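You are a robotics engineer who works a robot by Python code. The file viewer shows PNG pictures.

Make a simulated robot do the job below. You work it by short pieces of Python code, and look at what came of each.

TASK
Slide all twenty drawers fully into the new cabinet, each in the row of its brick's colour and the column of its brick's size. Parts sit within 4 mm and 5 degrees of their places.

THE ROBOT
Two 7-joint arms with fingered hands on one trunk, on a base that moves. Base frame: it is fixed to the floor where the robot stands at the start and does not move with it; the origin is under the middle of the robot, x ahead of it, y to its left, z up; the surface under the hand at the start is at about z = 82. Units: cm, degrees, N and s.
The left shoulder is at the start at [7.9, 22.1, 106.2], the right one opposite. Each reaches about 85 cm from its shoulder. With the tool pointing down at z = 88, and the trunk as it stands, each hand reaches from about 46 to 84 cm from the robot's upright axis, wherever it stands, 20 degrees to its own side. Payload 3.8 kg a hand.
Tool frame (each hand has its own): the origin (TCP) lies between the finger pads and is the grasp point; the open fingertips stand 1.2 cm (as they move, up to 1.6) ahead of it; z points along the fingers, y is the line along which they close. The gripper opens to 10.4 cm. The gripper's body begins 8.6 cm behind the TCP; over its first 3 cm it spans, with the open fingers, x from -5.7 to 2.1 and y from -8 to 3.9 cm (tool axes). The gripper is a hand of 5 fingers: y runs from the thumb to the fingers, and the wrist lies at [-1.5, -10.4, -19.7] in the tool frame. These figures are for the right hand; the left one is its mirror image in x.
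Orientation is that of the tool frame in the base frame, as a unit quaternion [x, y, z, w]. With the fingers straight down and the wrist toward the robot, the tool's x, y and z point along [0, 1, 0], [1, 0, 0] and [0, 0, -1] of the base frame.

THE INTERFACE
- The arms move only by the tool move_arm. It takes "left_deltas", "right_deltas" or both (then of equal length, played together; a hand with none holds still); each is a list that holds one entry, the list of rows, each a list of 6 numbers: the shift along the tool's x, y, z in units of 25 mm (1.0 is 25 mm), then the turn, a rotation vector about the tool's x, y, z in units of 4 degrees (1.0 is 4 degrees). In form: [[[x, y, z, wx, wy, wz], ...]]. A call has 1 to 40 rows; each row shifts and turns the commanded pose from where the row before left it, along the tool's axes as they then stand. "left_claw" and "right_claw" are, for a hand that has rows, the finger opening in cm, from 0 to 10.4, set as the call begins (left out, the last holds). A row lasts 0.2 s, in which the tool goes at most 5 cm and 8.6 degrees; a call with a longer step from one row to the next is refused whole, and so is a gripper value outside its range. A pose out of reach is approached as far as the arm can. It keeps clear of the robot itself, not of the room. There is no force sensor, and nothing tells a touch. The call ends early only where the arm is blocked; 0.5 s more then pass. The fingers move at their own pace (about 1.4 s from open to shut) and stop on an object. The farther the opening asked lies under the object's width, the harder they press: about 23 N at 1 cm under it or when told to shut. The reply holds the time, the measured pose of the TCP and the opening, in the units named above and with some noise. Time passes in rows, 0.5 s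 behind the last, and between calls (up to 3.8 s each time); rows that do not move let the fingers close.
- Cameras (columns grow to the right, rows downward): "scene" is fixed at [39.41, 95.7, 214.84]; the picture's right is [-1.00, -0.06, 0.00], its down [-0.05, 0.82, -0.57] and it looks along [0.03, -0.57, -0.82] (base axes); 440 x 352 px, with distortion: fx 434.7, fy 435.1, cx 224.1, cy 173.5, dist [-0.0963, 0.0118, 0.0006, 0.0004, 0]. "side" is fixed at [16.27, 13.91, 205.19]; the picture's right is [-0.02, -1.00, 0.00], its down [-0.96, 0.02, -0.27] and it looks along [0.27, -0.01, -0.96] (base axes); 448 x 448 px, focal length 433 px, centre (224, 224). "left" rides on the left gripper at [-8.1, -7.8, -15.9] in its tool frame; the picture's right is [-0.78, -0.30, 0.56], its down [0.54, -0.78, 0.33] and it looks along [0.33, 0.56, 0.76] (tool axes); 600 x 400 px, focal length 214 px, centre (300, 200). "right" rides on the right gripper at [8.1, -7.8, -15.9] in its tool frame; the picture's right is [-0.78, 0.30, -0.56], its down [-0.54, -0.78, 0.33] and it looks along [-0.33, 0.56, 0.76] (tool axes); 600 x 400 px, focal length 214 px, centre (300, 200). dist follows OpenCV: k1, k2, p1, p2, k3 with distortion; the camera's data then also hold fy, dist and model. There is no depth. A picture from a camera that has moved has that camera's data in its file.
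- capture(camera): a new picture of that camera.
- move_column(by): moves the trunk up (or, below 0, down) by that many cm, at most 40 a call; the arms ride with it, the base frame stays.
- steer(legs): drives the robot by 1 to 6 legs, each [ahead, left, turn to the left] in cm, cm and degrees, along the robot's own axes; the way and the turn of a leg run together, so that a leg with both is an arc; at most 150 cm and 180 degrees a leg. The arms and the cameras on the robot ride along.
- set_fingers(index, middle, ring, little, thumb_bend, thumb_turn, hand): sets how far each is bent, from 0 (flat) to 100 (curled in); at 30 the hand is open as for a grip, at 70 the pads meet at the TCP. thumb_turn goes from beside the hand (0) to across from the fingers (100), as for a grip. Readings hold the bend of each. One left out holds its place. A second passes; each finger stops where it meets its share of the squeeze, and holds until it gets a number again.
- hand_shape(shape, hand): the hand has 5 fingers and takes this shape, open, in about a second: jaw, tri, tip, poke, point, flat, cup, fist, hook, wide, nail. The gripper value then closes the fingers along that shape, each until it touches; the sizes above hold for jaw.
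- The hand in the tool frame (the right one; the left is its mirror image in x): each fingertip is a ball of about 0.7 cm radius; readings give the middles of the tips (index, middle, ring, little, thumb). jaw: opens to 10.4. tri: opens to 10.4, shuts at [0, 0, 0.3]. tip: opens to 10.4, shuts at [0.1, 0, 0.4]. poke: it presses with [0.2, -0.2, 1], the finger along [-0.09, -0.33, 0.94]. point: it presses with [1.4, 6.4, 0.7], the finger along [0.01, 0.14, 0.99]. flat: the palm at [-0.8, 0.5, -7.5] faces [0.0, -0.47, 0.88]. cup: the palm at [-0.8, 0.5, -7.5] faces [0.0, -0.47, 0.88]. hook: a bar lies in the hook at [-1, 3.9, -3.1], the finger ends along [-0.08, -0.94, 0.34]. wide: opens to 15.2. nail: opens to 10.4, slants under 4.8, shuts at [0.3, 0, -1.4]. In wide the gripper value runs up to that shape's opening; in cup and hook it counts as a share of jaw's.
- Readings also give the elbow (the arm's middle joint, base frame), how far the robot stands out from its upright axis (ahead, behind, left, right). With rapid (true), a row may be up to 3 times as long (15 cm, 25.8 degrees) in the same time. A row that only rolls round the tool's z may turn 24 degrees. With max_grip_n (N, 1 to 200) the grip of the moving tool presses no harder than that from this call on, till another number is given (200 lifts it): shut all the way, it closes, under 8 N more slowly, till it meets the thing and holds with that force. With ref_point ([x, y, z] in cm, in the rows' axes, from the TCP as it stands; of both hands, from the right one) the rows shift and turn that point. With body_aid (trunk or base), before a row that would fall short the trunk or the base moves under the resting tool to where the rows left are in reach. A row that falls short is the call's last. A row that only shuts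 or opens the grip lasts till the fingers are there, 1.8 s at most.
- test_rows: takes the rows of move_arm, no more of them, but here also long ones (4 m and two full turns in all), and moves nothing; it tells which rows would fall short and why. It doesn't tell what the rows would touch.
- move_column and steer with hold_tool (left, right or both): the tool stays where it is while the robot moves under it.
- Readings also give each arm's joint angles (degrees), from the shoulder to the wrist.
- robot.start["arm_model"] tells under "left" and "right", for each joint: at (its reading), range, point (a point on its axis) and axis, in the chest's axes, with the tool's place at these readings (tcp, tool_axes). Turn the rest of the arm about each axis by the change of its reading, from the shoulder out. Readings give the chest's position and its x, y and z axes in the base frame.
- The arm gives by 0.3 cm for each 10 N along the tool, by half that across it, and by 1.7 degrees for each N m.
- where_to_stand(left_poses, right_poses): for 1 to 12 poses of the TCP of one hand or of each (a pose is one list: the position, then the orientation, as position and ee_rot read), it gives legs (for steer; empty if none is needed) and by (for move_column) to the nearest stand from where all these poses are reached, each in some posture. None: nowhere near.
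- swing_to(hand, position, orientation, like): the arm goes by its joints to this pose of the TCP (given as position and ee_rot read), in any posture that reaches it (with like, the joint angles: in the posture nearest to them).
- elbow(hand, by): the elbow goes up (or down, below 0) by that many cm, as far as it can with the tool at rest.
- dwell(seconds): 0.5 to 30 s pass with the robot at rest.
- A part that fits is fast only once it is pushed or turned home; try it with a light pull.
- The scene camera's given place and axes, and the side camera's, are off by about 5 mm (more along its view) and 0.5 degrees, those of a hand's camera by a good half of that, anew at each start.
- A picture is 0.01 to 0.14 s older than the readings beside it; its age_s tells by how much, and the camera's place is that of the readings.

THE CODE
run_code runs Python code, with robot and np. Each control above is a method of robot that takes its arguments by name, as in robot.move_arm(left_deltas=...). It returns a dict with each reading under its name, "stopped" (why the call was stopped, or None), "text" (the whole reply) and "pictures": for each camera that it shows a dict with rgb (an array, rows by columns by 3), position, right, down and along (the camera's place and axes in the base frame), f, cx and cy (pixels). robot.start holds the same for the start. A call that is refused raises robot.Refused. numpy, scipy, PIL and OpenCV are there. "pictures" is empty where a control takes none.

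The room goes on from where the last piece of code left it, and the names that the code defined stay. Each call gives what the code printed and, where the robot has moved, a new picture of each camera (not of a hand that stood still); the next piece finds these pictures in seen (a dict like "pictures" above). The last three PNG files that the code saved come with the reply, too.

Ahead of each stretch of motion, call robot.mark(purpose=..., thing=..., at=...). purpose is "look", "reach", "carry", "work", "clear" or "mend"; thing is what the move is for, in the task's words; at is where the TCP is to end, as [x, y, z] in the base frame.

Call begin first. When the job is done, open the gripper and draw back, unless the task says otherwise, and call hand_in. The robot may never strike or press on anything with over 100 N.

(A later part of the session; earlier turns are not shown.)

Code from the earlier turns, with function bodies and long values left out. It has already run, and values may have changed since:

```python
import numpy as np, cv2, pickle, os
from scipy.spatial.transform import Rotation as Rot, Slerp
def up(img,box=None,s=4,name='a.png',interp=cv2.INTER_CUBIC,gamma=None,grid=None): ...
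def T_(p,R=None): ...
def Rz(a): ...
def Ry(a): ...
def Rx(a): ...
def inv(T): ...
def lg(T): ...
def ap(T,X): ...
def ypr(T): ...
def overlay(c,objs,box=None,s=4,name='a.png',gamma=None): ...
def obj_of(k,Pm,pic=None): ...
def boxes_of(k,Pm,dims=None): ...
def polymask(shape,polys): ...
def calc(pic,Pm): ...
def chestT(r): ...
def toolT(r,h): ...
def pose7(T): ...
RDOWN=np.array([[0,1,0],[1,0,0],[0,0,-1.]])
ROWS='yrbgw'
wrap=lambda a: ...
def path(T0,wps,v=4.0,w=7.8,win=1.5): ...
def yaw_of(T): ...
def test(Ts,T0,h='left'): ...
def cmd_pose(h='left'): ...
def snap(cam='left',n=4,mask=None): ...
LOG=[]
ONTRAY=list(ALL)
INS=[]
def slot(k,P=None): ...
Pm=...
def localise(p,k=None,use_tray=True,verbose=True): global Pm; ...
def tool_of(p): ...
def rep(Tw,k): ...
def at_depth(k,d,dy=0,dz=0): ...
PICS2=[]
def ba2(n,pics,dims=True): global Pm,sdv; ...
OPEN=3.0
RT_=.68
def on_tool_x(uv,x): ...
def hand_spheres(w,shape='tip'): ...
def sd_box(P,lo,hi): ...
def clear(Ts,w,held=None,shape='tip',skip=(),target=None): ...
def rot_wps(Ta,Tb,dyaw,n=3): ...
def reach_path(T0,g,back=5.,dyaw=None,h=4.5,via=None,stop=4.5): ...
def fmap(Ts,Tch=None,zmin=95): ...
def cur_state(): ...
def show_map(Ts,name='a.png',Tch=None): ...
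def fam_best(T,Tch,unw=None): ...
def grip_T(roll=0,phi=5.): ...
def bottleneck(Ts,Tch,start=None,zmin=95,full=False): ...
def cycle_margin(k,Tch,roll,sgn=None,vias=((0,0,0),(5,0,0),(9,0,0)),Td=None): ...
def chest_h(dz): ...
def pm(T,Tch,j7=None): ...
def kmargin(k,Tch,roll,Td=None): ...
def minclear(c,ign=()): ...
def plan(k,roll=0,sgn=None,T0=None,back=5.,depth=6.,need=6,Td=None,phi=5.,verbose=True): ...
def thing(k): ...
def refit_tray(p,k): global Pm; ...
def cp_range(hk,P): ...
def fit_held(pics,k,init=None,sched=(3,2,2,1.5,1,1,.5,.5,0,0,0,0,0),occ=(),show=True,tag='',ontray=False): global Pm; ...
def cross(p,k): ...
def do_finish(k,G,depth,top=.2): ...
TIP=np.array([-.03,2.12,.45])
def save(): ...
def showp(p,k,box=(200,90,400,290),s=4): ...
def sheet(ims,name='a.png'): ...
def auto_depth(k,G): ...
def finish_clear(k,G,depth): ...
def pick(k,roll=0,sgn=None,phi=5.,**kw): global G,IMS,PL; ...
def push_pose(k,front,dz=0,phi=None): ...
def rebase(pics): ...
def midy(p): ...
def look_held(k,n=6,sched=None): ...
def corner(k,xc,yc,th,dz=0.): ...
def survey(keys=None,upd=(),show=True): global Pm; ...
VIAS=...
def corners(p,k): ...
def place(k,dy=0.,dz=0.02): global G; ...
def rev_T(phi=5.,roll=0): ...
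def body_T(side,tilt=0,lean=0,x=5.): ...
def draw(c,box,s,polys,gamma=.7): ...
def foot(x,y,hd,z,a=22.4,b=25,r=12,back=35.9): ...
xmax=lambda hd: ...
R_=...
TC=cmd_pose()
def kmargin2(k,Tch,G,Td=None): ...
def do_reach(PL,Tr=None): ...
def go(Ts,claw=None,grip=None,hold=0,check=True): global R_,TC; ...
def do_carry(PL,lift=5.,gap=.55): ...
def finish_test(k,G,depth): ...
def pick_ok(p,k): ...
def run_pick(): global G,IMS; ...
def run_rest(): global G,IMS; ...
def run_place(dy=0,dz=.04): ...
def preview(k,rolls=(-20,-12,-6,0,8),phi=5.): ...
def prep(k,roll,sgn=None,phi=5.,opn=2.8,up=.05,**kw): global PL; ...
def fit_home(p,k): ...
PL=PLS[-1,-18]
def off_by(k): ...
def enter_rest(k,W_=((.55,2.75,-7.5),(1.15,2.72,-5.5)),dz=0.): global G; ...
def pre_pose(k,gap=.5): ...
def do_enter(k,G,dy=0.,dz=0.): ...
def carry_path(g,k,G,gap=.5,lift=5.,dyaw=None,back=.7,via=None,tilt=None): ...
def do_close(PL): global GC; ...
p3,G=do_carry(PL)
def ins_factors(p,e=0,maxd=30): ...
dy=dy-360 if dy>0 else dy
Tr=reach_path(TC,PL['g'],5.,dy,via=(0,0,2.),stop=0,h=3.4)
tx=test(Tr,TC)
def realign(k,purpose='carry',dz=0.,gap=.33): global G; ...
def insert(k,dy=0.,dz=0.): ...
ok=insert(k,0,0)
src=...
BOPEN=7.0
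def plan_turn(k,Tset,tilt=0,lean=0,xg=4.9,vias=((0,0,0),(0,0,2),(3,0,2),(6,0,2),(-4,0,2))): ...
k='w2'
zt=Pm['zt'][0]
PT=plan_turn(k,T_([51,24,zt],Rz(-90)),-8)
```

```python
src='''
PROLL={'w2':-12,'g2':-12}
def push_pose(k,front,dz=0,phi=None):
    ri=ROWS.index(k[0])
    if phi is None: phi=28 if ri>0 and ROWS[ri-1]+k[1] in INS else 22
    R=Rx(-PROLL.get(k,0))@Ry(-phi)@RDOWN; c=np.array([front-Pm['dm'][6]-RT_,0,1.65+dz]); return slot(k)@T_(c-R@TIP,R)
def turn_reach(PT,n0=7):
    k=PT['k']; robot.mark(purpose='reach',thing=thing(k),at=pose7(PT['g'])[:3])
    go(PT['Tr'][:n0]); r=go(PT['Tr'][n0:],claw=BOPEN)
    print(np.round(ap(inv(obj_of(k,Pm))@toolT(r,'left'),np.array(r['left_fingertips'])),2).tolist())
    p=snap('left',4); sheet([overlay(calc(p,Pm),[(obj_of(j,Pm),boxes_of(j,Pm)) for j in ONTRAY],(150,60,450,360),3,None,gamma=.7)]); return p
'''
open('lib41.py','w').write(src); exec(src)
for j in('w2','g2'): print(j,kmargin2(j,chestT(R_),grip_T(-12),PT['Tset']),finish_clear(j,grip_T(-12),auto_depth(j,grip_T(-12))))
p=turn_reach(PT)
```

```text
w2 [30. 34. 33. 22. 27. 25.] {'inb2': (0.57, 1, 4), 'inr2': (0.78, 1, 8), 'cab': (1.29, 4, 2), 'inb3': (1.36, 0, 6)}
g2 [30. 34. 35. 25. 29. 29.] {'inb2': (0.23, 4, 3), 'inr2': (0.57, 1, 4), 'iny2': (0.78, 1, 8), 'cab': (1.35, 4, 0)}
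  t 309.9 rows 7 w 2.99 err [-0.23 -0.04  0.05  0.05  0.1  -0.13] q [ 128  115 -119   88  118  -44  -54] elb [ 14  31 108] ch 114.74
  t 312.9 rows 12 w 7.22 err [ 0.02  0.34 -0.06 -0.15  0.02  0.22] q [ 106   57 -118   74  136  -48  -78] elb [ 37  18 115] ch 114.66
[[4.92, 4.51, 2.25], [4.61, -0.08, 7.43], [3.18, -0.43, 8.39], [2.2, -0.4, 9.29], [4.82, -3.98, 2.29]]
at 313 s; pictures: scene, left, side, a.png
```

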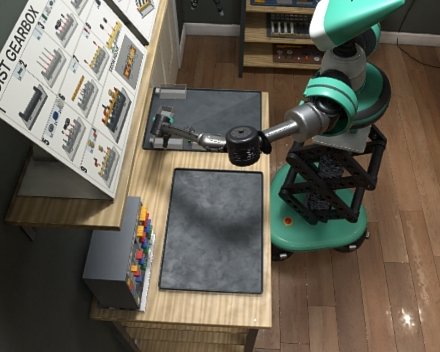

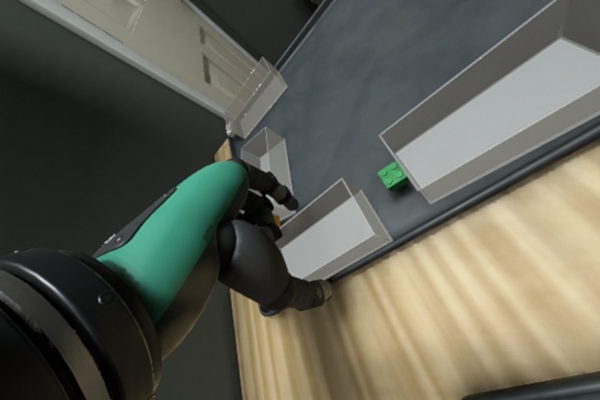

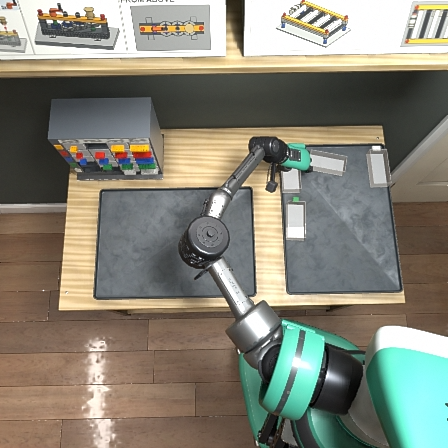

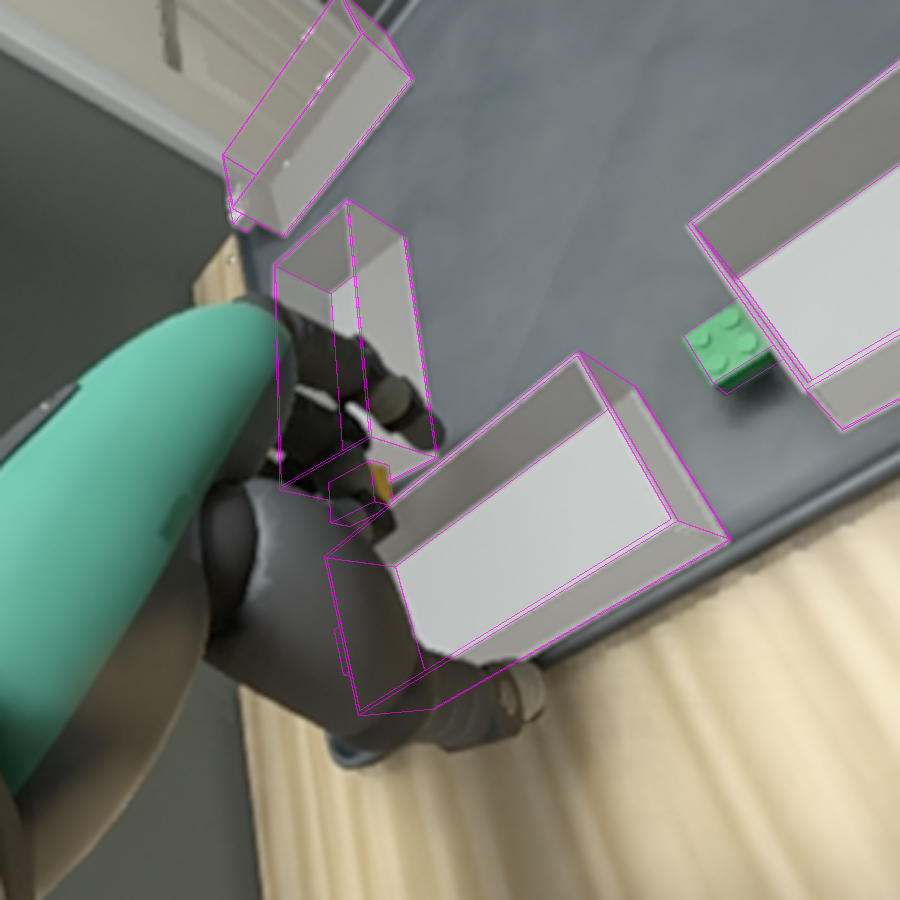

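```python
src='''
def turn_carry(PT):
    k=PT['k']; r=go([TC],claw=0,grip=10,check=False); t=np.array(r['left_fingertips']); print(t[[0,4]].tolist())
    if not 5.9<t[0,1]-t[4,1]<6.8: raise RuntimeError('odd side grip')
    robot.mark(purpose='carry',thing=thing(k),at=pose7(PT['s'])[:3])
    r=go(PT['Tc']); t=np.array(r['left_fingertips']); print(t[[0,4]].tolist())
    Tn=toolT(r,'left')@T_([0,(t[0,1]+t[4,1])/2,0])@inv(PT['Gb']); v=ypr(Tn); print('expected',np.round(v,2)); Pm[k]=np.array([v[0],v[1],v[3]])
    p=snap('left',4); sheet([overlay(calc(p,Pm),[(obj_of(j,Pm),boxes_of(j,Pm)) for j in ONTRAY],(150,60,450,360),3,None,gamma=.7)]); return p
'''
open('lib42.py','w').write(src); exec(src)
p=turn_carry(PT)
```

```text
t 315.0 rows 1 w 4.57 err [ 0.02  0.33 -0.07 -0.15  0.02  0.22] q [ 106   57 -118   74  136  -48  -78] elb [ 37  18 115] ch 114.66
[[0.06, 3.03, 0.47], [-0.03, -3.2, 0.3]]
  t 319.2 rows 17 w 4.5 err [-0.19  0.21 -0.21  0.01  0.11 -0.16] q [ 120  120 -122  125   46  -58   35] elb [ 10  31 108] ch 114.93
[[0.08, 2.96, 0.39], [0.1, -3.23, 0.32]]
expected [ 51.06  23.78  82.61 -89.84   0.11   0.01]
at 319 s; pictures: scene, left, side, a.png
```

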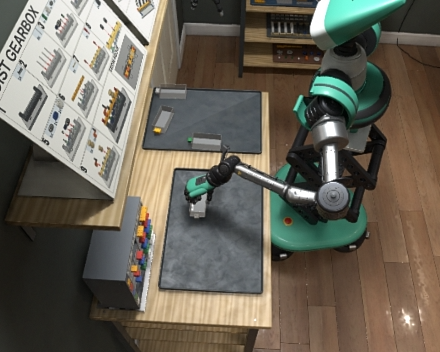

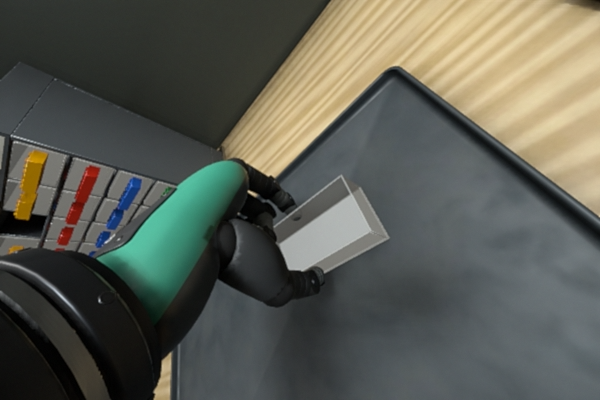

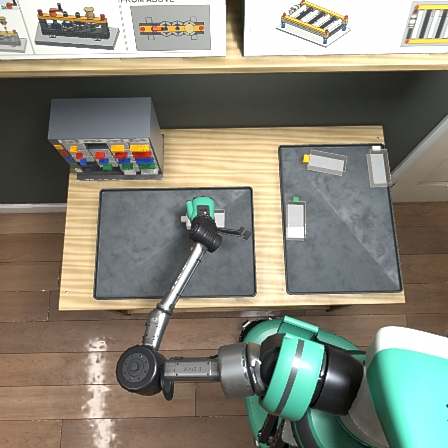

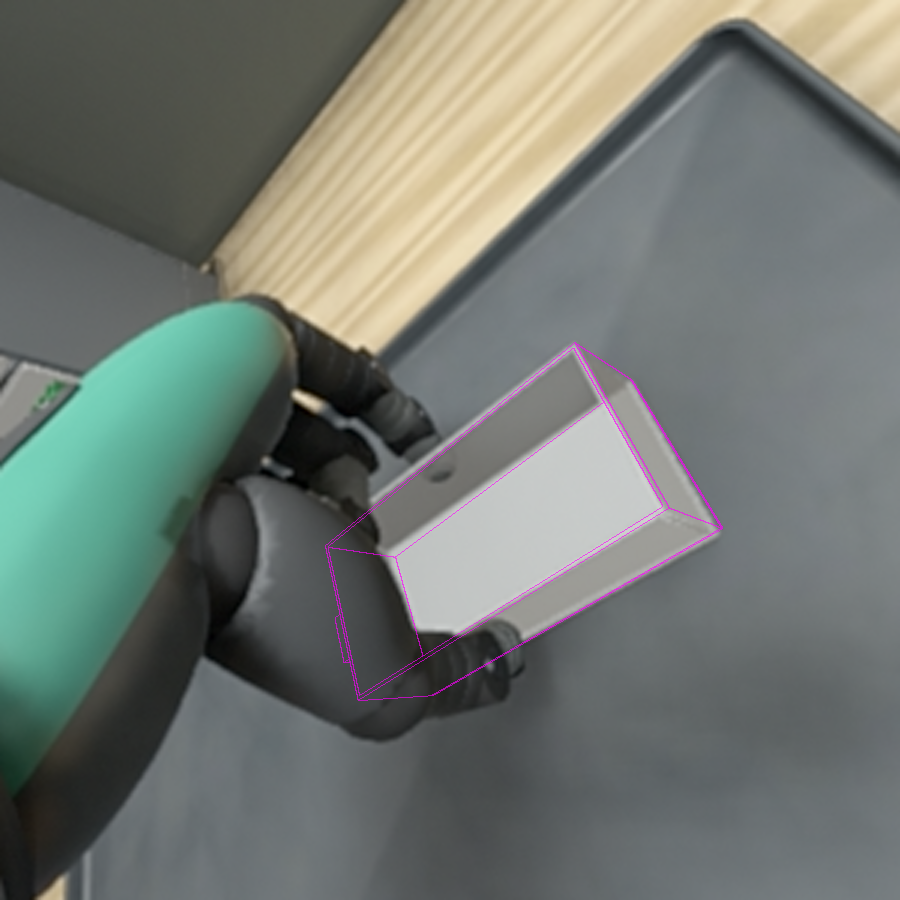

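```python
src='''
def turn_release(PT,roll,phi=5.):
    k=PT['k']; g=obj_of(k,Pm)@grip_T(roll,phi); robot.mark(purpose='reach',thing=thing(k),at=pose7(g)[:3])
    d=T_([0,0,-.15])@TC; a=T_([0,0,3.6])@TC; b=T_([0,0,4.7])@g; m=rot_wps(a,b,wrap(yaw_of(b)-yaw_of(a)),3)[0]
    Ts=[d,d]+path(d,[(a,2.5),m],win=1.); print(clear(Ts[4:],6.6)); r=go(Ts,claw=6.6)
    p=snap('left',4); p['mask']=polymask((400,600),[[(0,245),(95,245),(160,185),(225,156),(245,158),(282,172),(305,190),(313,215),(295,232),(285,232),(295,268),(335,268),(338,300),(300,322),(260,322),(218,290),(200,320),(165,365),(160,400),(0,400)]])
    pres=p['present']; p['present']=[j for j in pres if j!=k]; localise(p); p['present']=pres
    print('refit',refit_tray(p,k),refit_tray(p,k),Pm[k]); ps,out=survey(show=False)
    sheet([overlay(calc(p,Pm),[(obj_of(j,Pm),boxes_of(j,Pm)) for j in ONTRAY],(150,60,450,360),3,None,gamma=.7)]); return p
def prep_regrip(k,roll,phi=5.):
    global PL
    G0=grip_T(roll,phi); g=obj_of(k,Pm)@G0; d=auto_depth(k,G0); b=T_([0,0,4.7])@g
    Tr=path(TC,[b,(g,2.2)]); dc=wrap(yaw_of(slot(k)@G0)-yaw_of(g)); print(len(Tr),clear([TC]+Tr[:-3],6.),clear(Tr[-4:],2.8))
    for via in VIAS:
        Tc_=carry_path(g,k,G0,dyaw=dc,via=via); c=clear(Tc_[2:-3],1.5,inv(G0),skip=[k])
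        if minclear(c)<1: continue
        tx=test(Tr+Tc_+[at_depth(k,d)@G0,push_pose(k,-5.5,2.4),push_pose(k,-5.5),push_pose(k,0)],TC); print(via,c,tx[:80])
        if tx.startswith('every'): PL=dict(k=k,G=G0,g=g,Tr=Tr,via=via,dc=dc,depth=d,roll=roll,open=2.8,up=.0); return True
    return False
'''
open('lib43.py','w').write(src); exec(src)
p=turn_release(PT,-12); print(prep_regrip(k,-12))
```

```text
{'w2': (2.08, 4, 16), 'inb6': (12.63, 4, 11), 'inr6': (12.65, 3, 9), 'ing6': (12.77, 4, 11)}
  t 321.4 rows 9 w 6.81 err [-0.03  0.16 -0.09 -0.16  0.21  0.05] q [ 116  124 -110  118   81  -50  -19] elb [  8  31 109] ch 114.43
loc 170left [-0.016 -0.082 -0.034  0.034  0.049  0.042] sd [0.033 0.037 0.033] [] tool-cmd [-0.04  0.24 -0.08 -0.21  0.14  0.02]
refit [ 0.211  0.09  -1.483] [ 0.018  0.013 -0.008] [ 51.291  23.888 -91.33 ]
{'w2': [-0.12, -0.2, -0.18], 'y3': [0.04, -0.04, -0.14], 'g2': [0.01, -0.01, -0.18], 'w3': [0.06, -0.01, 0.07]}
12 {'w2': (1.96, 2, 16), 'iny6': (10.56, 9, 23), 'inr6': (10.84, 9, 23), 'iny4': (11.63, 9, 25)} {'w2': (0.3, 2, 16), 'inr6': (10.42, 1, 23), 'iny6': (10.46, 1, 24), 'inb6': (10.62, 3, 23)}
(0, 0, 0) {'ing3': (1.84, 8, 75), 'inw4': (2.28, 7, 74), 'ing4': (2.28, 7, 75), 'ing6': (2.88, 6, 75)} every row is in reach
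True
at 321 s; pictures: scene, left, side, a.png
```

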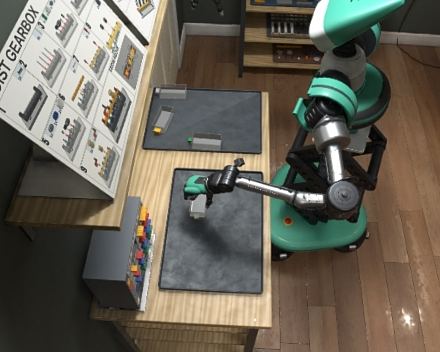

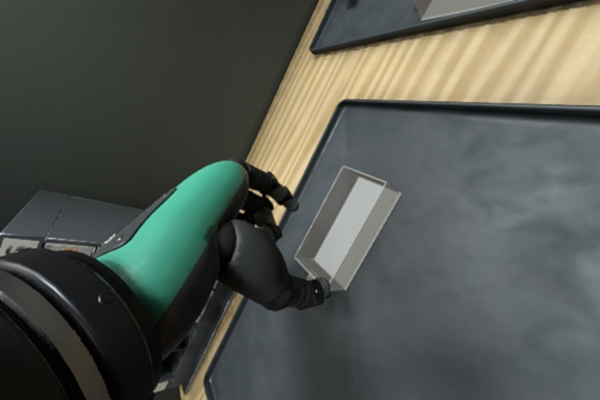

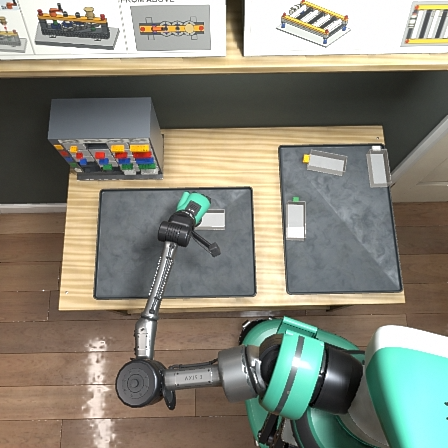

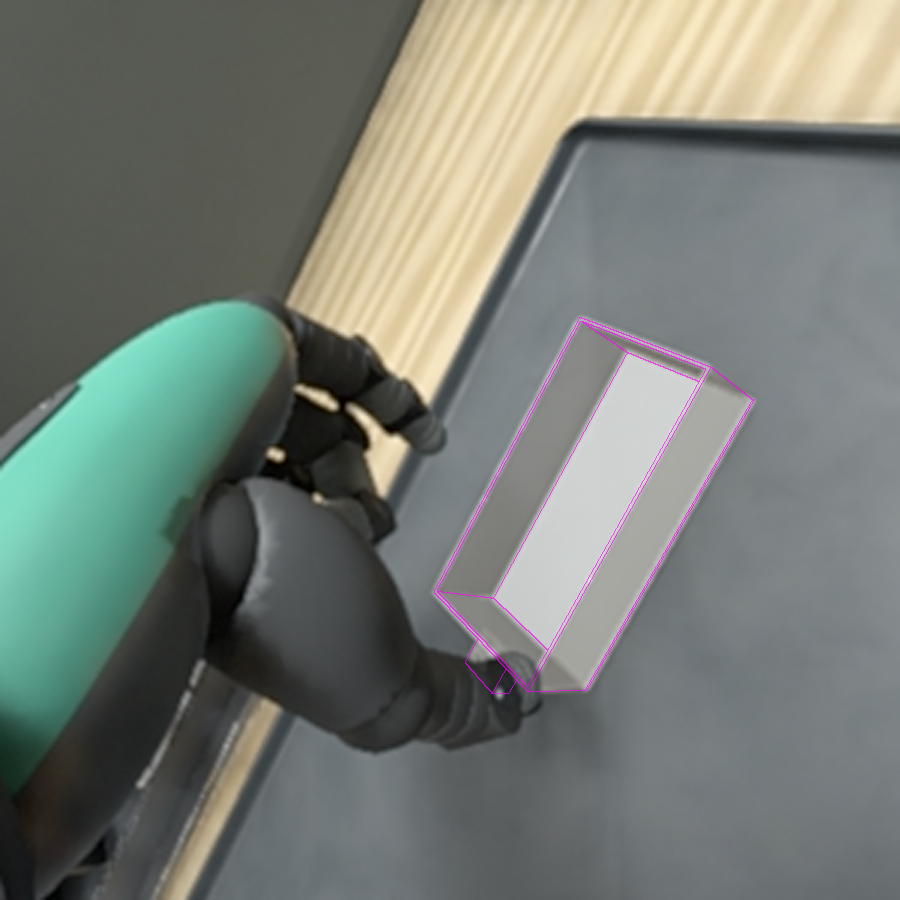

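```python
E=np.array([np.r_[toolT(r,'left')[:3,3]-T[:3,3],np.degrees(Rot.from_matrix(toolT(r,'left')[:3,:3]@T[:3,:3].T).as_rotvec())] for r,T in LOG[-16:]])
print(np.round(E,2)); print(R_['robot x, y, heading'])
m=E[-7:].mean(0); print(np.round(m,2)); print(np.round(lg(inv(TC)@cmd_pose()),2))
```

```text
[[ 0.18 -0.05 -0.01 -0.27 -0.22 -0.31]
 [ 0.04 -0.28 -0.01 -0.12 -0.07 -0.13]
 [-0.03 -0.15  0.03 -0.27 -0.07 -0.17]
 [-0.14  0.01 -0.01 -0.16 -0.4  -0.15]
 [-0.15 -0.   -0.02 -0.16 -0.4  -0.15]
 [ 0.07 -0.18  0.09 -0.17 -0.03  0.05]
 [ 0.19 -0.18  0.09 -0.13 -0.38 -0.16]
 [ 0.3  -0.14  0.08 -0.14 -0.17 -0.42]
 [ 0.13 -0.13 -0.19 -0.09 -0.09 -0.17]
 [ 0.17 -0.34 -0.03  0.1   0.1  -0.32]
 [-0.   -0.13  0.19  0.1   0.1  -0.32]
 [-0.13 -0.18 -0.07  0.07  0.    0.16]
 [ 0.02 -0.34  0.06 -0.11 -0.02 -0.24]
 [ 0.02 -0.33  0.07 -0.11 -0.02 -0.24]
 [ 0.21 -0.22  0.18  0.11 -0.01  0.16]
 [ 0.12 -0.11  0.09  0.1  -0.24 -0.07]]
[0.01, -17.21, -19.8]
[ 0.06 -0.24  0.07  0.04 -0.01 -0.12]
[-0.13  0.24  0.04 -0.17  0.04  0.06]
at 321 s; pictures: scene, side
```

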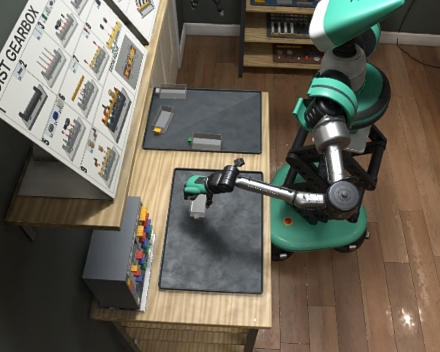

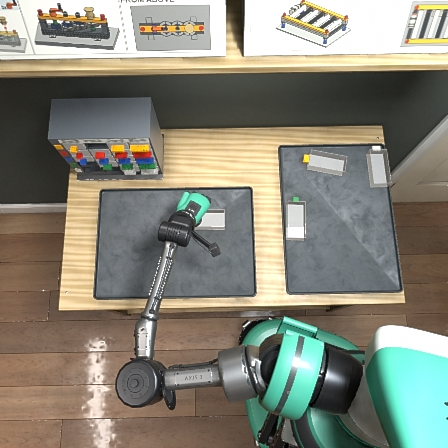

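```python
TC=cmd_pose(); print(np.round(lg(inv(TC)@toolT(R_,'left')),2))
Pm[k]=Pm[k]+np.array([-.04,-.05,-.05])
if prep_regrip(k,-12):
    PL['up']=.03
    if run_pick(): print(off_by(k))
```

```text
[ 0.1  -0.07 -0.13  0.    0.17 -0.01]
12 {'w2': (1.89, 2, 16), 'iny6': (10.6, 9, 23), 'inr6': (10.88, 9, 23), 'iny4': (11.66, 9, 25)} {'w2': (0.3, 2, 16), 'inr6': (10.47, 1, 23), 'iny6': (10.49, 1, 24), 'inb6': (10.67, 3, 23)}
(0, 0, 0) {'ing3': (1.84, 8, 75), 'ing4': (2.29, 7, 75), 'inw4': (2.3, 7, 74), 'ing6': (2.9, 6, 75)} every row is in reach
  t 324.3 rows 12 w 2.82 err [-0.23 -0.07  0.03 -0.14  0.25 -0.18] q [ 128  108 -126   80  127  -79 -110] elb [ 17  31 109] ch 114.41
loc 173left [-0.054 -0.055  0.046 -0.008  0.052 -0.056] sd [0.042 0.042 0.042] [] tool-cmd [-0.17 -0.01 -0.02 -0.13  0.2  -0.12]
refit [-0.05  0.01  0.27] index [ 1.54 -0.21  1.87] thumb [-2.7  -0.11  1.59] tips [[-0.04, 2.1, 0.37], [-0.01, -2.15, 0.28]]
  t 325.8 rows 1 w 1.55 err [-0.21 -0.07  0.02 -0.14  0.14 -0.18] q [ 128  108 -126   80  127  -79 -110] elb [ 17  31 109] ch 114.41
  [0.04, 1.33, 0.46] [0.0, -1.52, 0.22]
held w2 [ 0.204  0.12  -0.026  0.356  0.222  0.123] cp [0.1  0.05 0.45] rms [5.2] [1551]
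carry (0, 0, 0) {'ing3': (1.88, 8, 75), 'inw4': (2.28, 7, 74), 'ing4': (2.3, 7, 75), 'inw6': (2.84, 6, 74)}
  t 329.3 rows 16 w 1.54 err [-0.01  0.06 -0.07  0.03 -0.12  0.21] q [ 129  110 -116   50  111  -51  -62] elb [ 16  31 109] ch 114.61
  [0.02, 1.36, 0.42] [0.0, -1.52, 0.22]
loc 175left [ 0.057 -0.173  0.014  0.005 -0.009 -0.031] sd [0.025 0.031 0.016] [('cab', 8, 0.26)] tool-cmd [-0.04 -0.07 -0.06 -0.08 -0.18  0.2 ]
held w2 [ 0.189  0.077  0.001 -0.135  0.977 -0.392] cp [0.09 0.06 0.41] rms [5.6] [1624]
rear [-1.08 -0.44  0.17] front [-11.93   1.42   0.15] ypr [-9.74 -0.08 -0.65]
corners [[-0.64, 2.1, 0.28], [-1.52, -3.02, 0.34], [-0.64, 2.13, 3.57], [-1.52, -2.98, 3.63]]
[-0.64  -0.216  0.136]
at 329 s; pictures: scene, left, side, a.png
```

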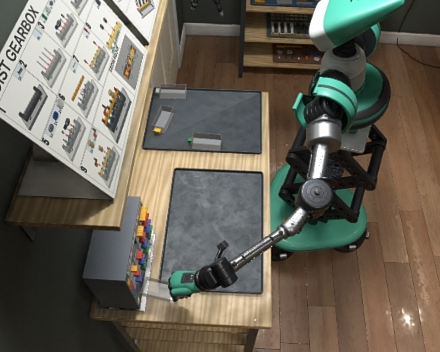

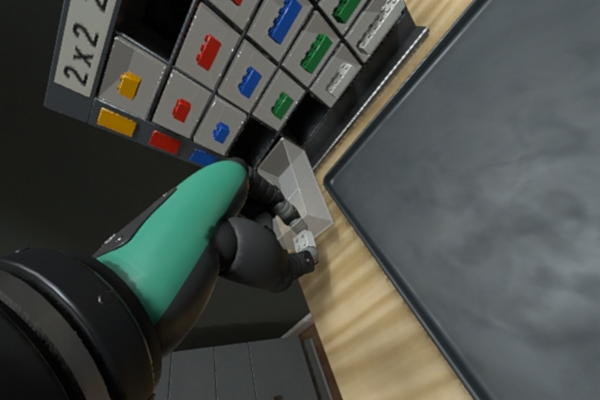

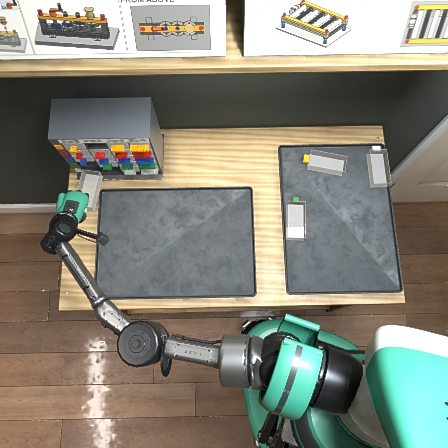

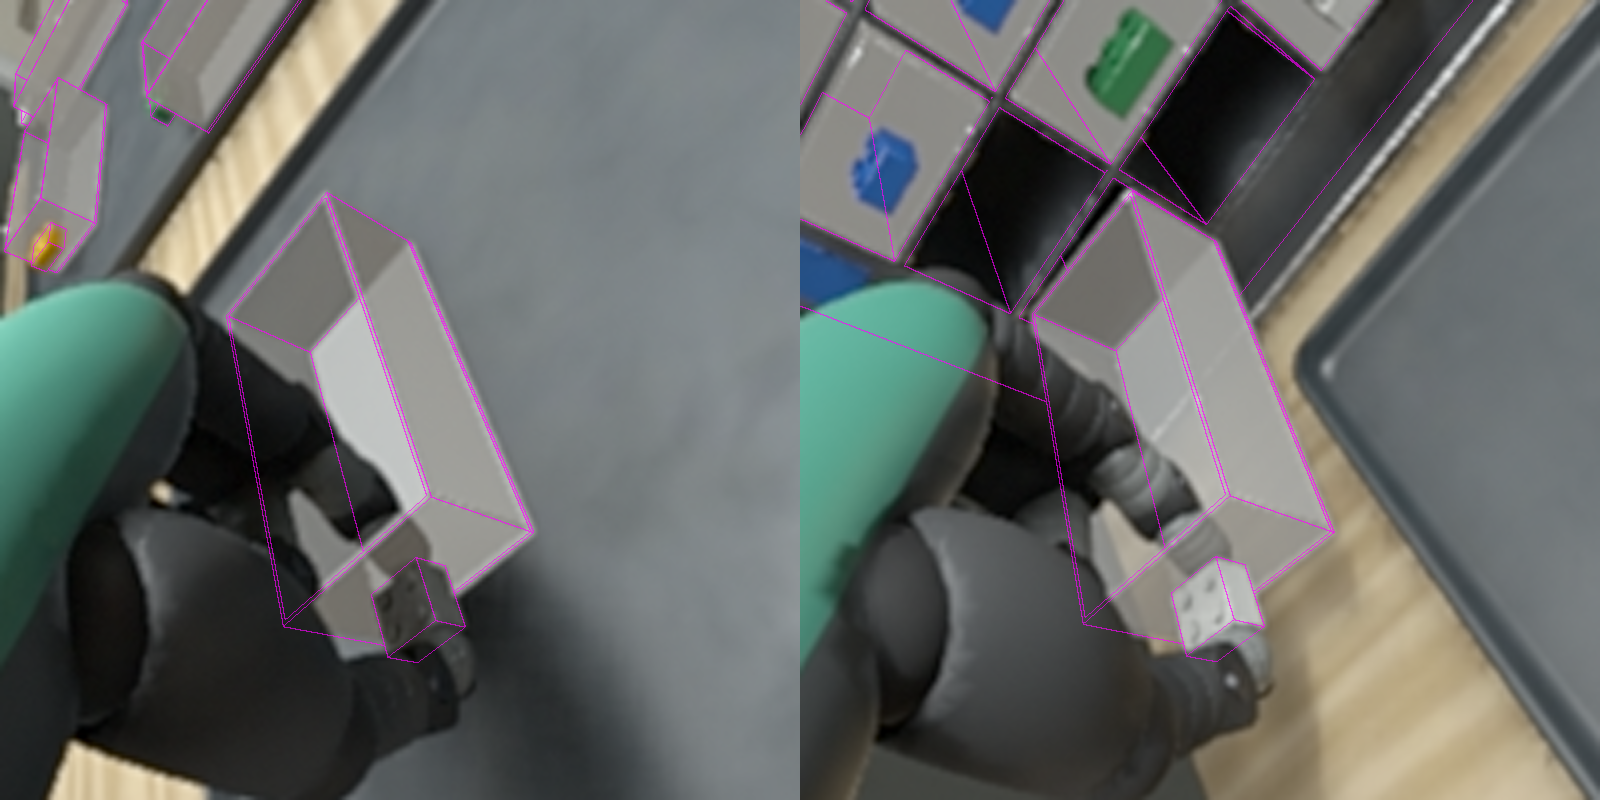

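```python
print(ins_factors(PICS2[-1]))
ok=insert(k,0,0)
if ok:
    fit_home(PICS2[-1],k); ps,out=survey(show=False); print(np.round(lg(inv(TC)@cmd_pose()),2))
    preview('y3',(-20,-15,-10)); preview('g2',(-20,-15,-12))
```

```text
[('r2', [-0.01, -0.07, 0.0], 923), ('w4', [0.01, 0.02, -0.02], 860), ('r3', [-0.03, 0.01, 0.01], 1261), ('g4', [-0.01, 0.01, -0.01], 1030), ('b4', [-0.0, 0.02, -0.01], 923), ('b2', [-0.01, 0.02, -0.0], 750), ('y2', [-0.07, 0.01, -0.0], 995), ('b3', [-0.0, 0.01, -0.01], 957), ('w6', [-0.01, 0.01, -0.01], 963), ('g3', [-0.03, -0.01, 0.0], 862)]
  t 329.9 rows 1 w 1.54 err [ 0.05  0.08 -0.09  0.04 -0.06 -0.06] q [ 128  110 -117   51  110  -49  -61] elb [ 16  31 109] ch 114.61
  [0.02, 1.36, 0.42] [0.0, -1.52, 0.22]
loc 176left [ 0.112 -0.118  0.119 -0.033  0.042 -0.079] sd [0.03  0.034 0.015] [('cab', 5, 0.15)] tool-cmd [ 0.04  0.02 -0.09  0.06 -0.14 -0.04]
held w2 [ 0.185  0.073 -0.002 -0.22   0.927 -0.454] cp [0.08 0.06 0.42] rms [6.1] [1653]
rear [-0.65 -0.13  0.04] front [-11.53   1.55   0.05] ypr [-8.8   0.03 -0.07]
corners [[-0.25, 2.43, 0.18], [-1.05, -2.7, 0.18], [-0.25, 2.43, 3.47], [-1.05, -2.7, 3.48]]
off [-0.253  0.1    0.036]
5.9 every row is in reach
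  t 331.0 rows 4 w 1.54 err [0.1  0.02 0.04 0.26 0.33 0.33] q [ 128  107 -119   50  110  -46  -57] elb [ 17  31 110] ch 114.61
  [0.02, 1.36, 0.42] [0.0, -1.52, 0.22]
loc 177left [ 0.068 -0.016  0.035 -0.049  0.116  0.054] sd [0.021 0.025 0.014] [('cab', 8, 0.05)] tool-cmd [ 0.01 -0.16 -0.02  0.25  0.24  0.3 ]
held w2 [ 0.166  0.07  -0.003 -0.356  1.222 -1.358] cp [0.1  0.05 0.41] rms [5.7] [1511]
rear [ 0.73 -0.01 -0.2 ] front [-10.2    1.36  -0.09] ypr [-7.15  0.55  0.27]
ENTERED [[1.05, 2.56, 1.61], [0.41, -2.59, 1.58]]
  t 332.3 rows 5 w 1.55 err [ 0.05 -0.15 -0.07 -0.06 -0.01  0.32] q [ 125   98 -127   47  113  -37  -44] elb [ 21  30 111] ch 114.61
  t 334.9 rows 7 w 3.04 err [ 0.08 -0.11  0.12 -0.01 -0.01  0.16] q [ 136  120 -120   62  114  -34  -64] elb [ 13  30 105] ch 114.61
in slot w2 [-5.15 -0.03 -0.02 -0.05 -0.21  0.39] sd [0.15 0.05 0.08] [400]
  t 336.5 rows 5 w 3.04 err [-0.02 -0.1  -0.21 -0.01 -0.01  0.16] q [ 154  109 -141   46  122  -34  -69] elb [ 19  29 106] ch 114.61
tip [0.02, 2.07, 0.38] front by finger [-0.11  0.09  1.73]
in slot w2 [-0.04  0.03  0.   -0.02 -0.08 -0.1 ] sd [0.08 0.04 0.05] [138]
in slot w2 [-0.01  0.03  0.   -0.01 -0.01 -0.05] sd [0.05 0.03 0.03] [135]
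{'y3': [0.04, -0.04, -0.14], 'g2': [0.01, -0.01, -0.18], 'w3': [0.06, -0.01, 0.08]}
[-0.   -0.02 -0.04  0.01  0.03 -0.  ]
y3 -20 6.5 [37. 41. 29. 43. 29. 39.] [('wall', (7.51, 0, 11)), ('g2', (9.63, 1, 26))]
y3 -15 6.5 [35. 38. 31. 44. 29. 39.] [('wall', (6.78, 0, 25)), ('g2', (10.81, 1, 26))]
y3 -10 6.5 [26. 30. 33. 43. 29. 39.] [('wall', (5.17, 0, 25)), ('g2', (11.86, 1, 4))]
g2 -20 5.7 [11. 11. 33. 37. 29. 31.] [('y3', (6.54, 1, 20)), ('wall', (7.01, 0, 25))]
g2 -15 5.6 [13. 12. 35. 31. 29. 31.] [('y3', (6.32, 1, 20)), ('wall', (7.09, 0, 25))]
g2 -12 5.6 [13. 12. 36. 26. 29. 31.] [('y3', (6.18, 1, 20)), ('wall', (7.14, 0, 25))]
at 337 s; pictures: scene, left, side, a.png
```

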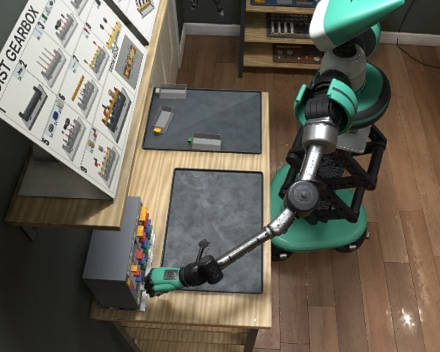

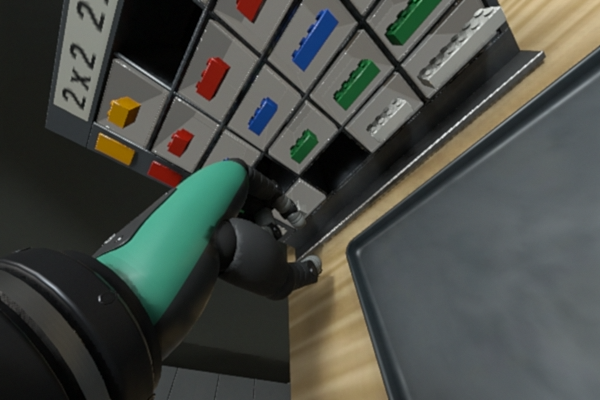

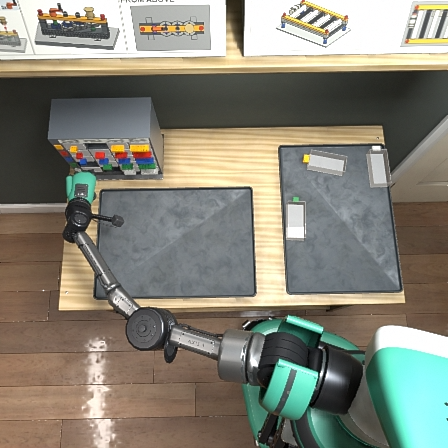

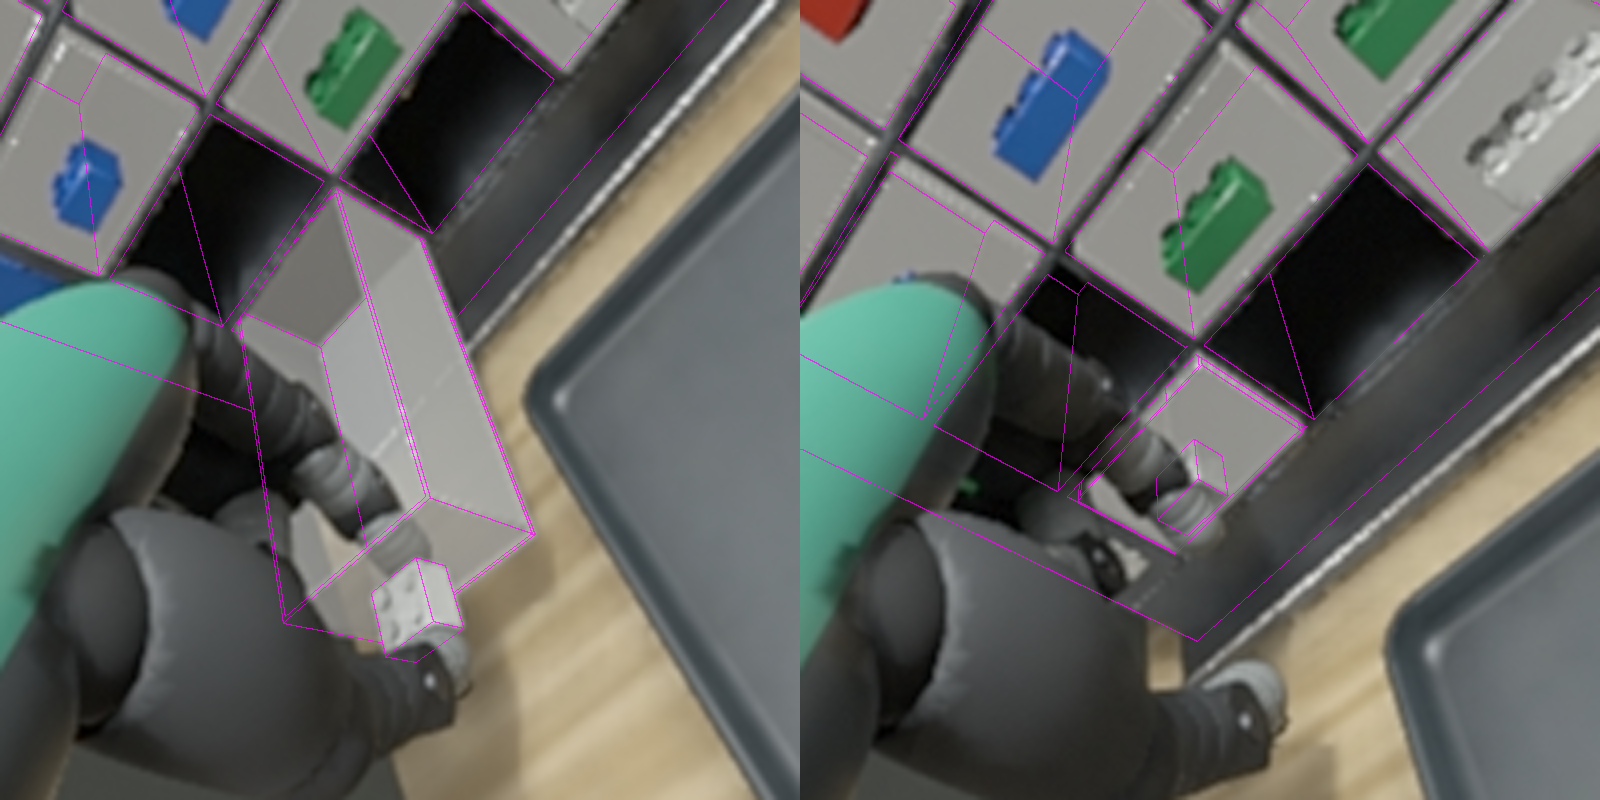

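```python
k='y3'
if prep(k,-15):
    print(np.round(bottleneck([TC]+PL['Tr'],chestT(R_),cur_state(),full=True)[1]).astype(int)[::3])
    print(np.round([np.r_[T[:3,3],yaw_of(T)] for T in PL['Tr']],1)[::2])
    print(np.round([np.r_[T[:3,3],yaw_of(T)] for T in carry_path(PL['g'],k,PL['G'],dyaw=PL['dc'],via=PL['via'])],1)[::2])
```

```text
depth 6.5 {'cab': (1.17, 0, 4), 'inr3': (2.81, 4, 0), 'iny2': (2.92, 4, 10), 'iny4': (2.94, 0, 2)}
y3 roll -15 reach (-4, 0, 0) 22 14 {'inb6': (3.37, 6, 11), 'inr6': (3.66, 5, 9), 'ing6': (3.72, 6, 11), 'inw2': (3.94, 0, 0)} 
   carry (-4, 0, 0) 21 26 {'inr6': (0.81, 12, 74), 'iny6': (0.89, 13, 75), 'iny4': (1.1, 14, 75), 'inr4': (1.17, 14, 74)} 
   at grip {'wall': (6.78, 0, 25), 'g2': (10.81, 1, 26), 'w3': (15.48, 1, 3), 'cab': (26.59, 0, 25)}
[[ 155  109 -142   46  122  -34  -69   72    5]
 [ 108  114 -115   67  144  -27  -76   92   20]
 [  96  116 -106   84  146  -29  -81   96   18]
 [  83  111  -95   94  147  -31  -84  100   17]
 [  63  100  -73   96  141  -35  -83  100   23]
 [  29   70  -16   89  105  -60  -69   68   30]
 [  54   41  -20   69   83  -82  -79   40   15]
 [  60   32  -23   55   79  -82  -89   36   16]]
[[  60.4   51.8   86.9   -4.5]
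 [  56.8   48.1   87.7  -10.3]
 [  56.9   40.3   87.9  -22.3]
 [  57.4   32.6   88.1  -34.2]
 [  58.5   24.8   88.2  -46.2]
 [  59.8   17.2   88.4  -57.9]
 [  61.8    9.6   88.6  -69.5]
 [  64.     2.2   88.8  -81. ]
 [  66.7   -5.1   88.9  -92.2]
 [  69.3  -11.8   88.7 -102.5]
 [  69.6  -12.6   85.1 -103.7]]
[[  69.6  -12.6   85.4 -103.7]
 [  68.6  -10.6   89.8 -100.5]
 [  65.    -3.7   91.4  -89.7]
 [  61.6    3.3   93.   -78.8]
 [  58.8   10.6   94.7  -67.5]
 [  56.1   17.9   96.3  -56.1]
 [  54.2   25.5   98.   -44.3]
 [  52.4   33.    99.7  -32.5]
 [  51.5   40.7  101.5  -20.5]
 [  51.6   47.2  102.9  -10.5]
 [  53.6   47.5  103.   -10. ]]
at 337 s; pictures: scene, side
```

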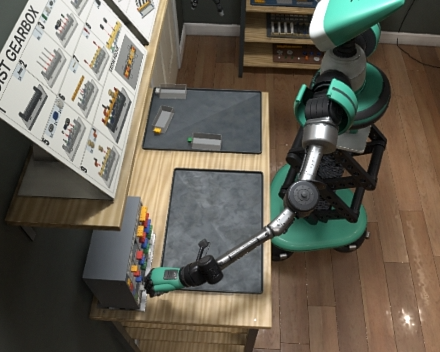

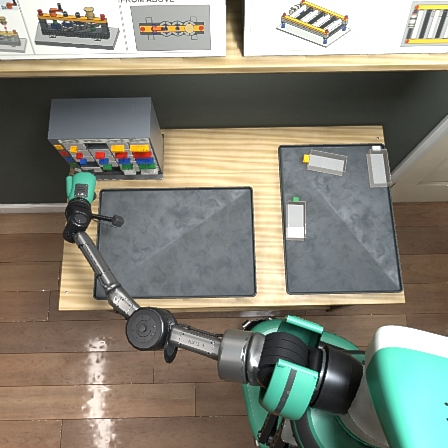

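```python
for via in[(-6,0,0),(-7,0,0),(-8,0,0)]:
    Tc_=carry_path(PL['g'],k,PL['G'],dyaw=PL['dc'],via=via); c=clear(Tc_[2:-3],1.5,inv(PL['G']),skip=[k]); tx=test(PL['Tr']+Tc_+[at_depth(k,6.5)@PL['G']],TC); print(via,c,tx[:40])
    if minclear(c)>1.6 and tx.startswith('every'): PL['via']=via; break
else: raise RuntimeError('none')
if run_pick(): print(off_by(k))
```

```text
(-6, 0, 0) {'iny4': (1.75, 15, 75), 'inr4': (1.83, 14, 74), 'iny6': (1.84, 14, 75), 'inr6': (1.84, 14, 74)} every row is in reach
  t 341.6 rows 22 w 3.0 err [-0.03 -0.09 -0.07  0.05 -0.36  0.18] q [  94   46 -104   54  142  -58  -99] elb [ 40  12 111] ch 114.41
loc 182left [ 0.045  0.04   0.005 -0.034 -0.071 -0.043] sd [0.012 0.02  0.022] [] tool-cmd [ 0.09 -0.03 -0.06  0.1  -0.31  0.18]
refit [0.06 0.08 0.03] index [ 1.57 -0.08  2.02] thumb [-2.76  0.06  1.69] tips [[-0.03, 2.08, 0.32], [0.0, -2.27, 0.3]]
  t 342.9 rows 1 w 1.84 err [-0.02 -0.1  -0.04  0.07 -0.35  0.07] q [  94   46 -104   54  142  -58  -99] elb [ 39  12 111] ch 114.41
  [0.04, 1.44, 0.31] [0.03, -1.45, 0.2]
held y3 [ 0.23   0.006 -0.133  0.887 -0.033  0.226] cp [-0.06  0.06  0.53] rms [5.4] [1576]
carry (-6, 0, 0) {'iny4': (1.84, 15, 75), 'inr6': (1.88, 14, 74), 'iny6': (1.91, 14, 75), 'inr4': (1.91, 14, 74)}
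  t 347.8 rows 22 w 1.76 err [-0.12 -0.07 -0.01  0.22 -0.07  0.11] q [108 114 -80  74  94 -64 -38] elb [ 13  31 113] ch 114.51
  [-0.08, 1.42, 0.32] [-0.1, -1.45, 0.31]
loc 184left [-0.01   0.081 -0.014  0.002 -0.044 -0.001] sd [0.021 0.037 0.022] [('cab', 11, 0.06)] tool-cmd [ 0.02 -0.06 -0.11  0.17 -0.06  0.03]
held y3 [ 0.251 -0.076 -0.093 -0.329  0.207  0.341] cp [-0.09  0.1   0.48] rms [8.8] [1814]
rear [-1.03 -0.25  0.3 ] front [-11.91   1.45   0.23] ypr [-8.88 -0.38 -1.27]
corners [[-0.62, 2.27, 0.39], [-1.42, -2.85, 0.5], [-0.63, 2.35, 3.68], [-1.43, -2.78, 3.8]]
[-0.628 -0.018  0.243]
at 348 s; pictures: scene, left, side, a.png
```

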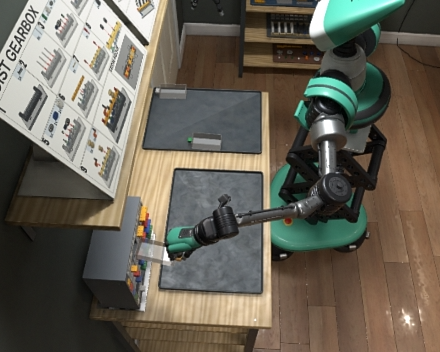

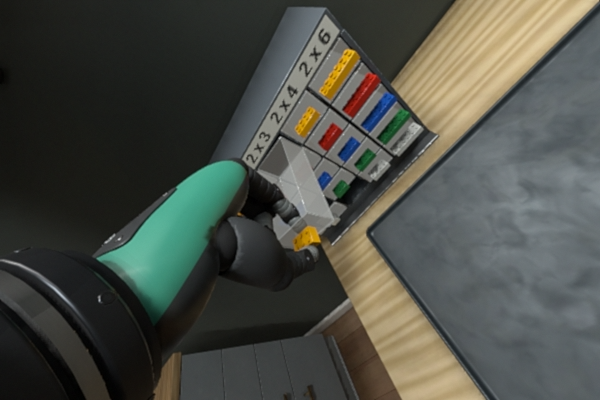

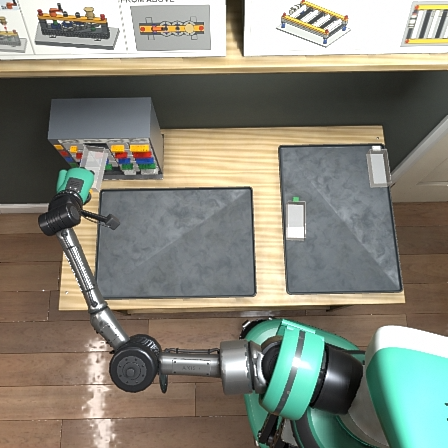

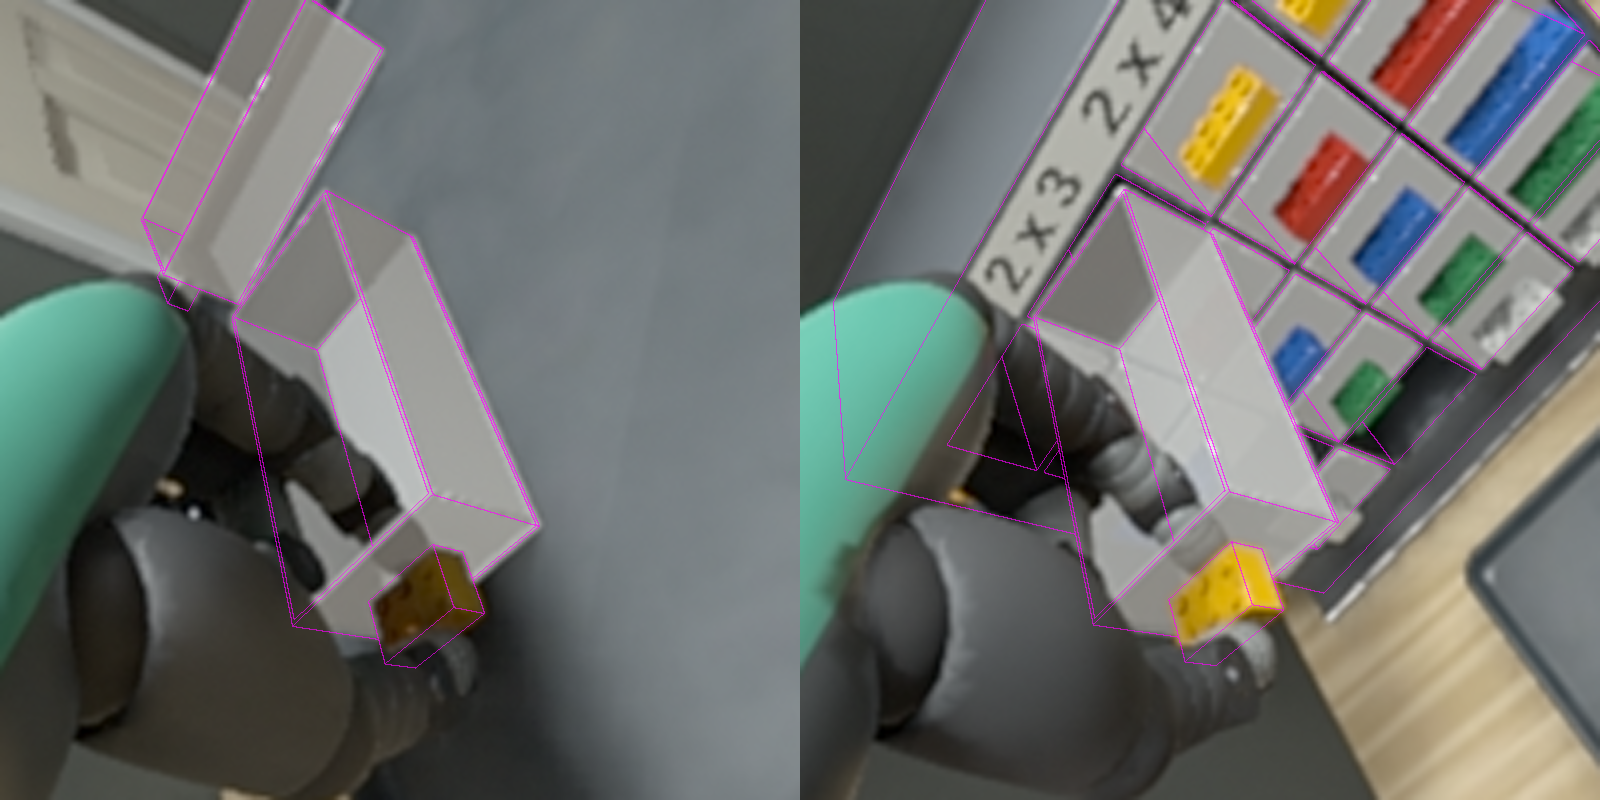

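```python
p=realign(k); print(off_by(k)); cross(p,k); print(ins_factors(p)); sheet([up(p['c']['rgb'],(230,110,350,270),6,None,gamma=.7),showp(p,k,(230,110,350,270),6)])
```

```text
t 348.3 rows 1 w 1.76 err [-0.08  0.02 -0.05  0.15  0.13 -0.09] q [107 114 -81  75  93 -62 -38] elb [ 13  31 113] ch 114.51
  [-0.08, 1.42, 0.32] [-0.1, -1.45, 0.31]
loc 185left [ 0.043  0.044 -0.162 -0.076 -0.035 -0.045] sd [0.02  0.037 0.022] [('cab', 11, 0.04)] tool-cmd [-0.06  0.08 -0.09  0.15  0.13 -0.09]
held y3 [ 0.258 -0.085 -0.09  -0.535  0.291  0.372] cp [-0.09  0.11  0.48] rms [9.1] [1796]
rear [-0.6  -0.3  -0.03] front [-11.48   1.39  -0.03] ypr [-8.84  0.02 -0.03]
corners [[-0.2, 2.26, 0.11], [-1.0, -2.86, 0.11], [-0.2, 2.26, 3.4], [-0.99, -2.86, 3.4]]
[-0.198 -0.068 -0.036]
fixed cams: rear [-0.65 -0.28  0.04] front [-11.54   1.32  -0.14] ypr [-8.35 -0.93  1.08]
[('y6', [0.0, 0.02, 0.01], 1167), ('y4', [0.0, 0.0, 0.01], 893), ('r4', [-0.01, -0.01, 0.0], 634), ('r6', [-0.01, 0.02, 0.02], 844)]
at 348 s; pictures: scene, left, side, a.png
```

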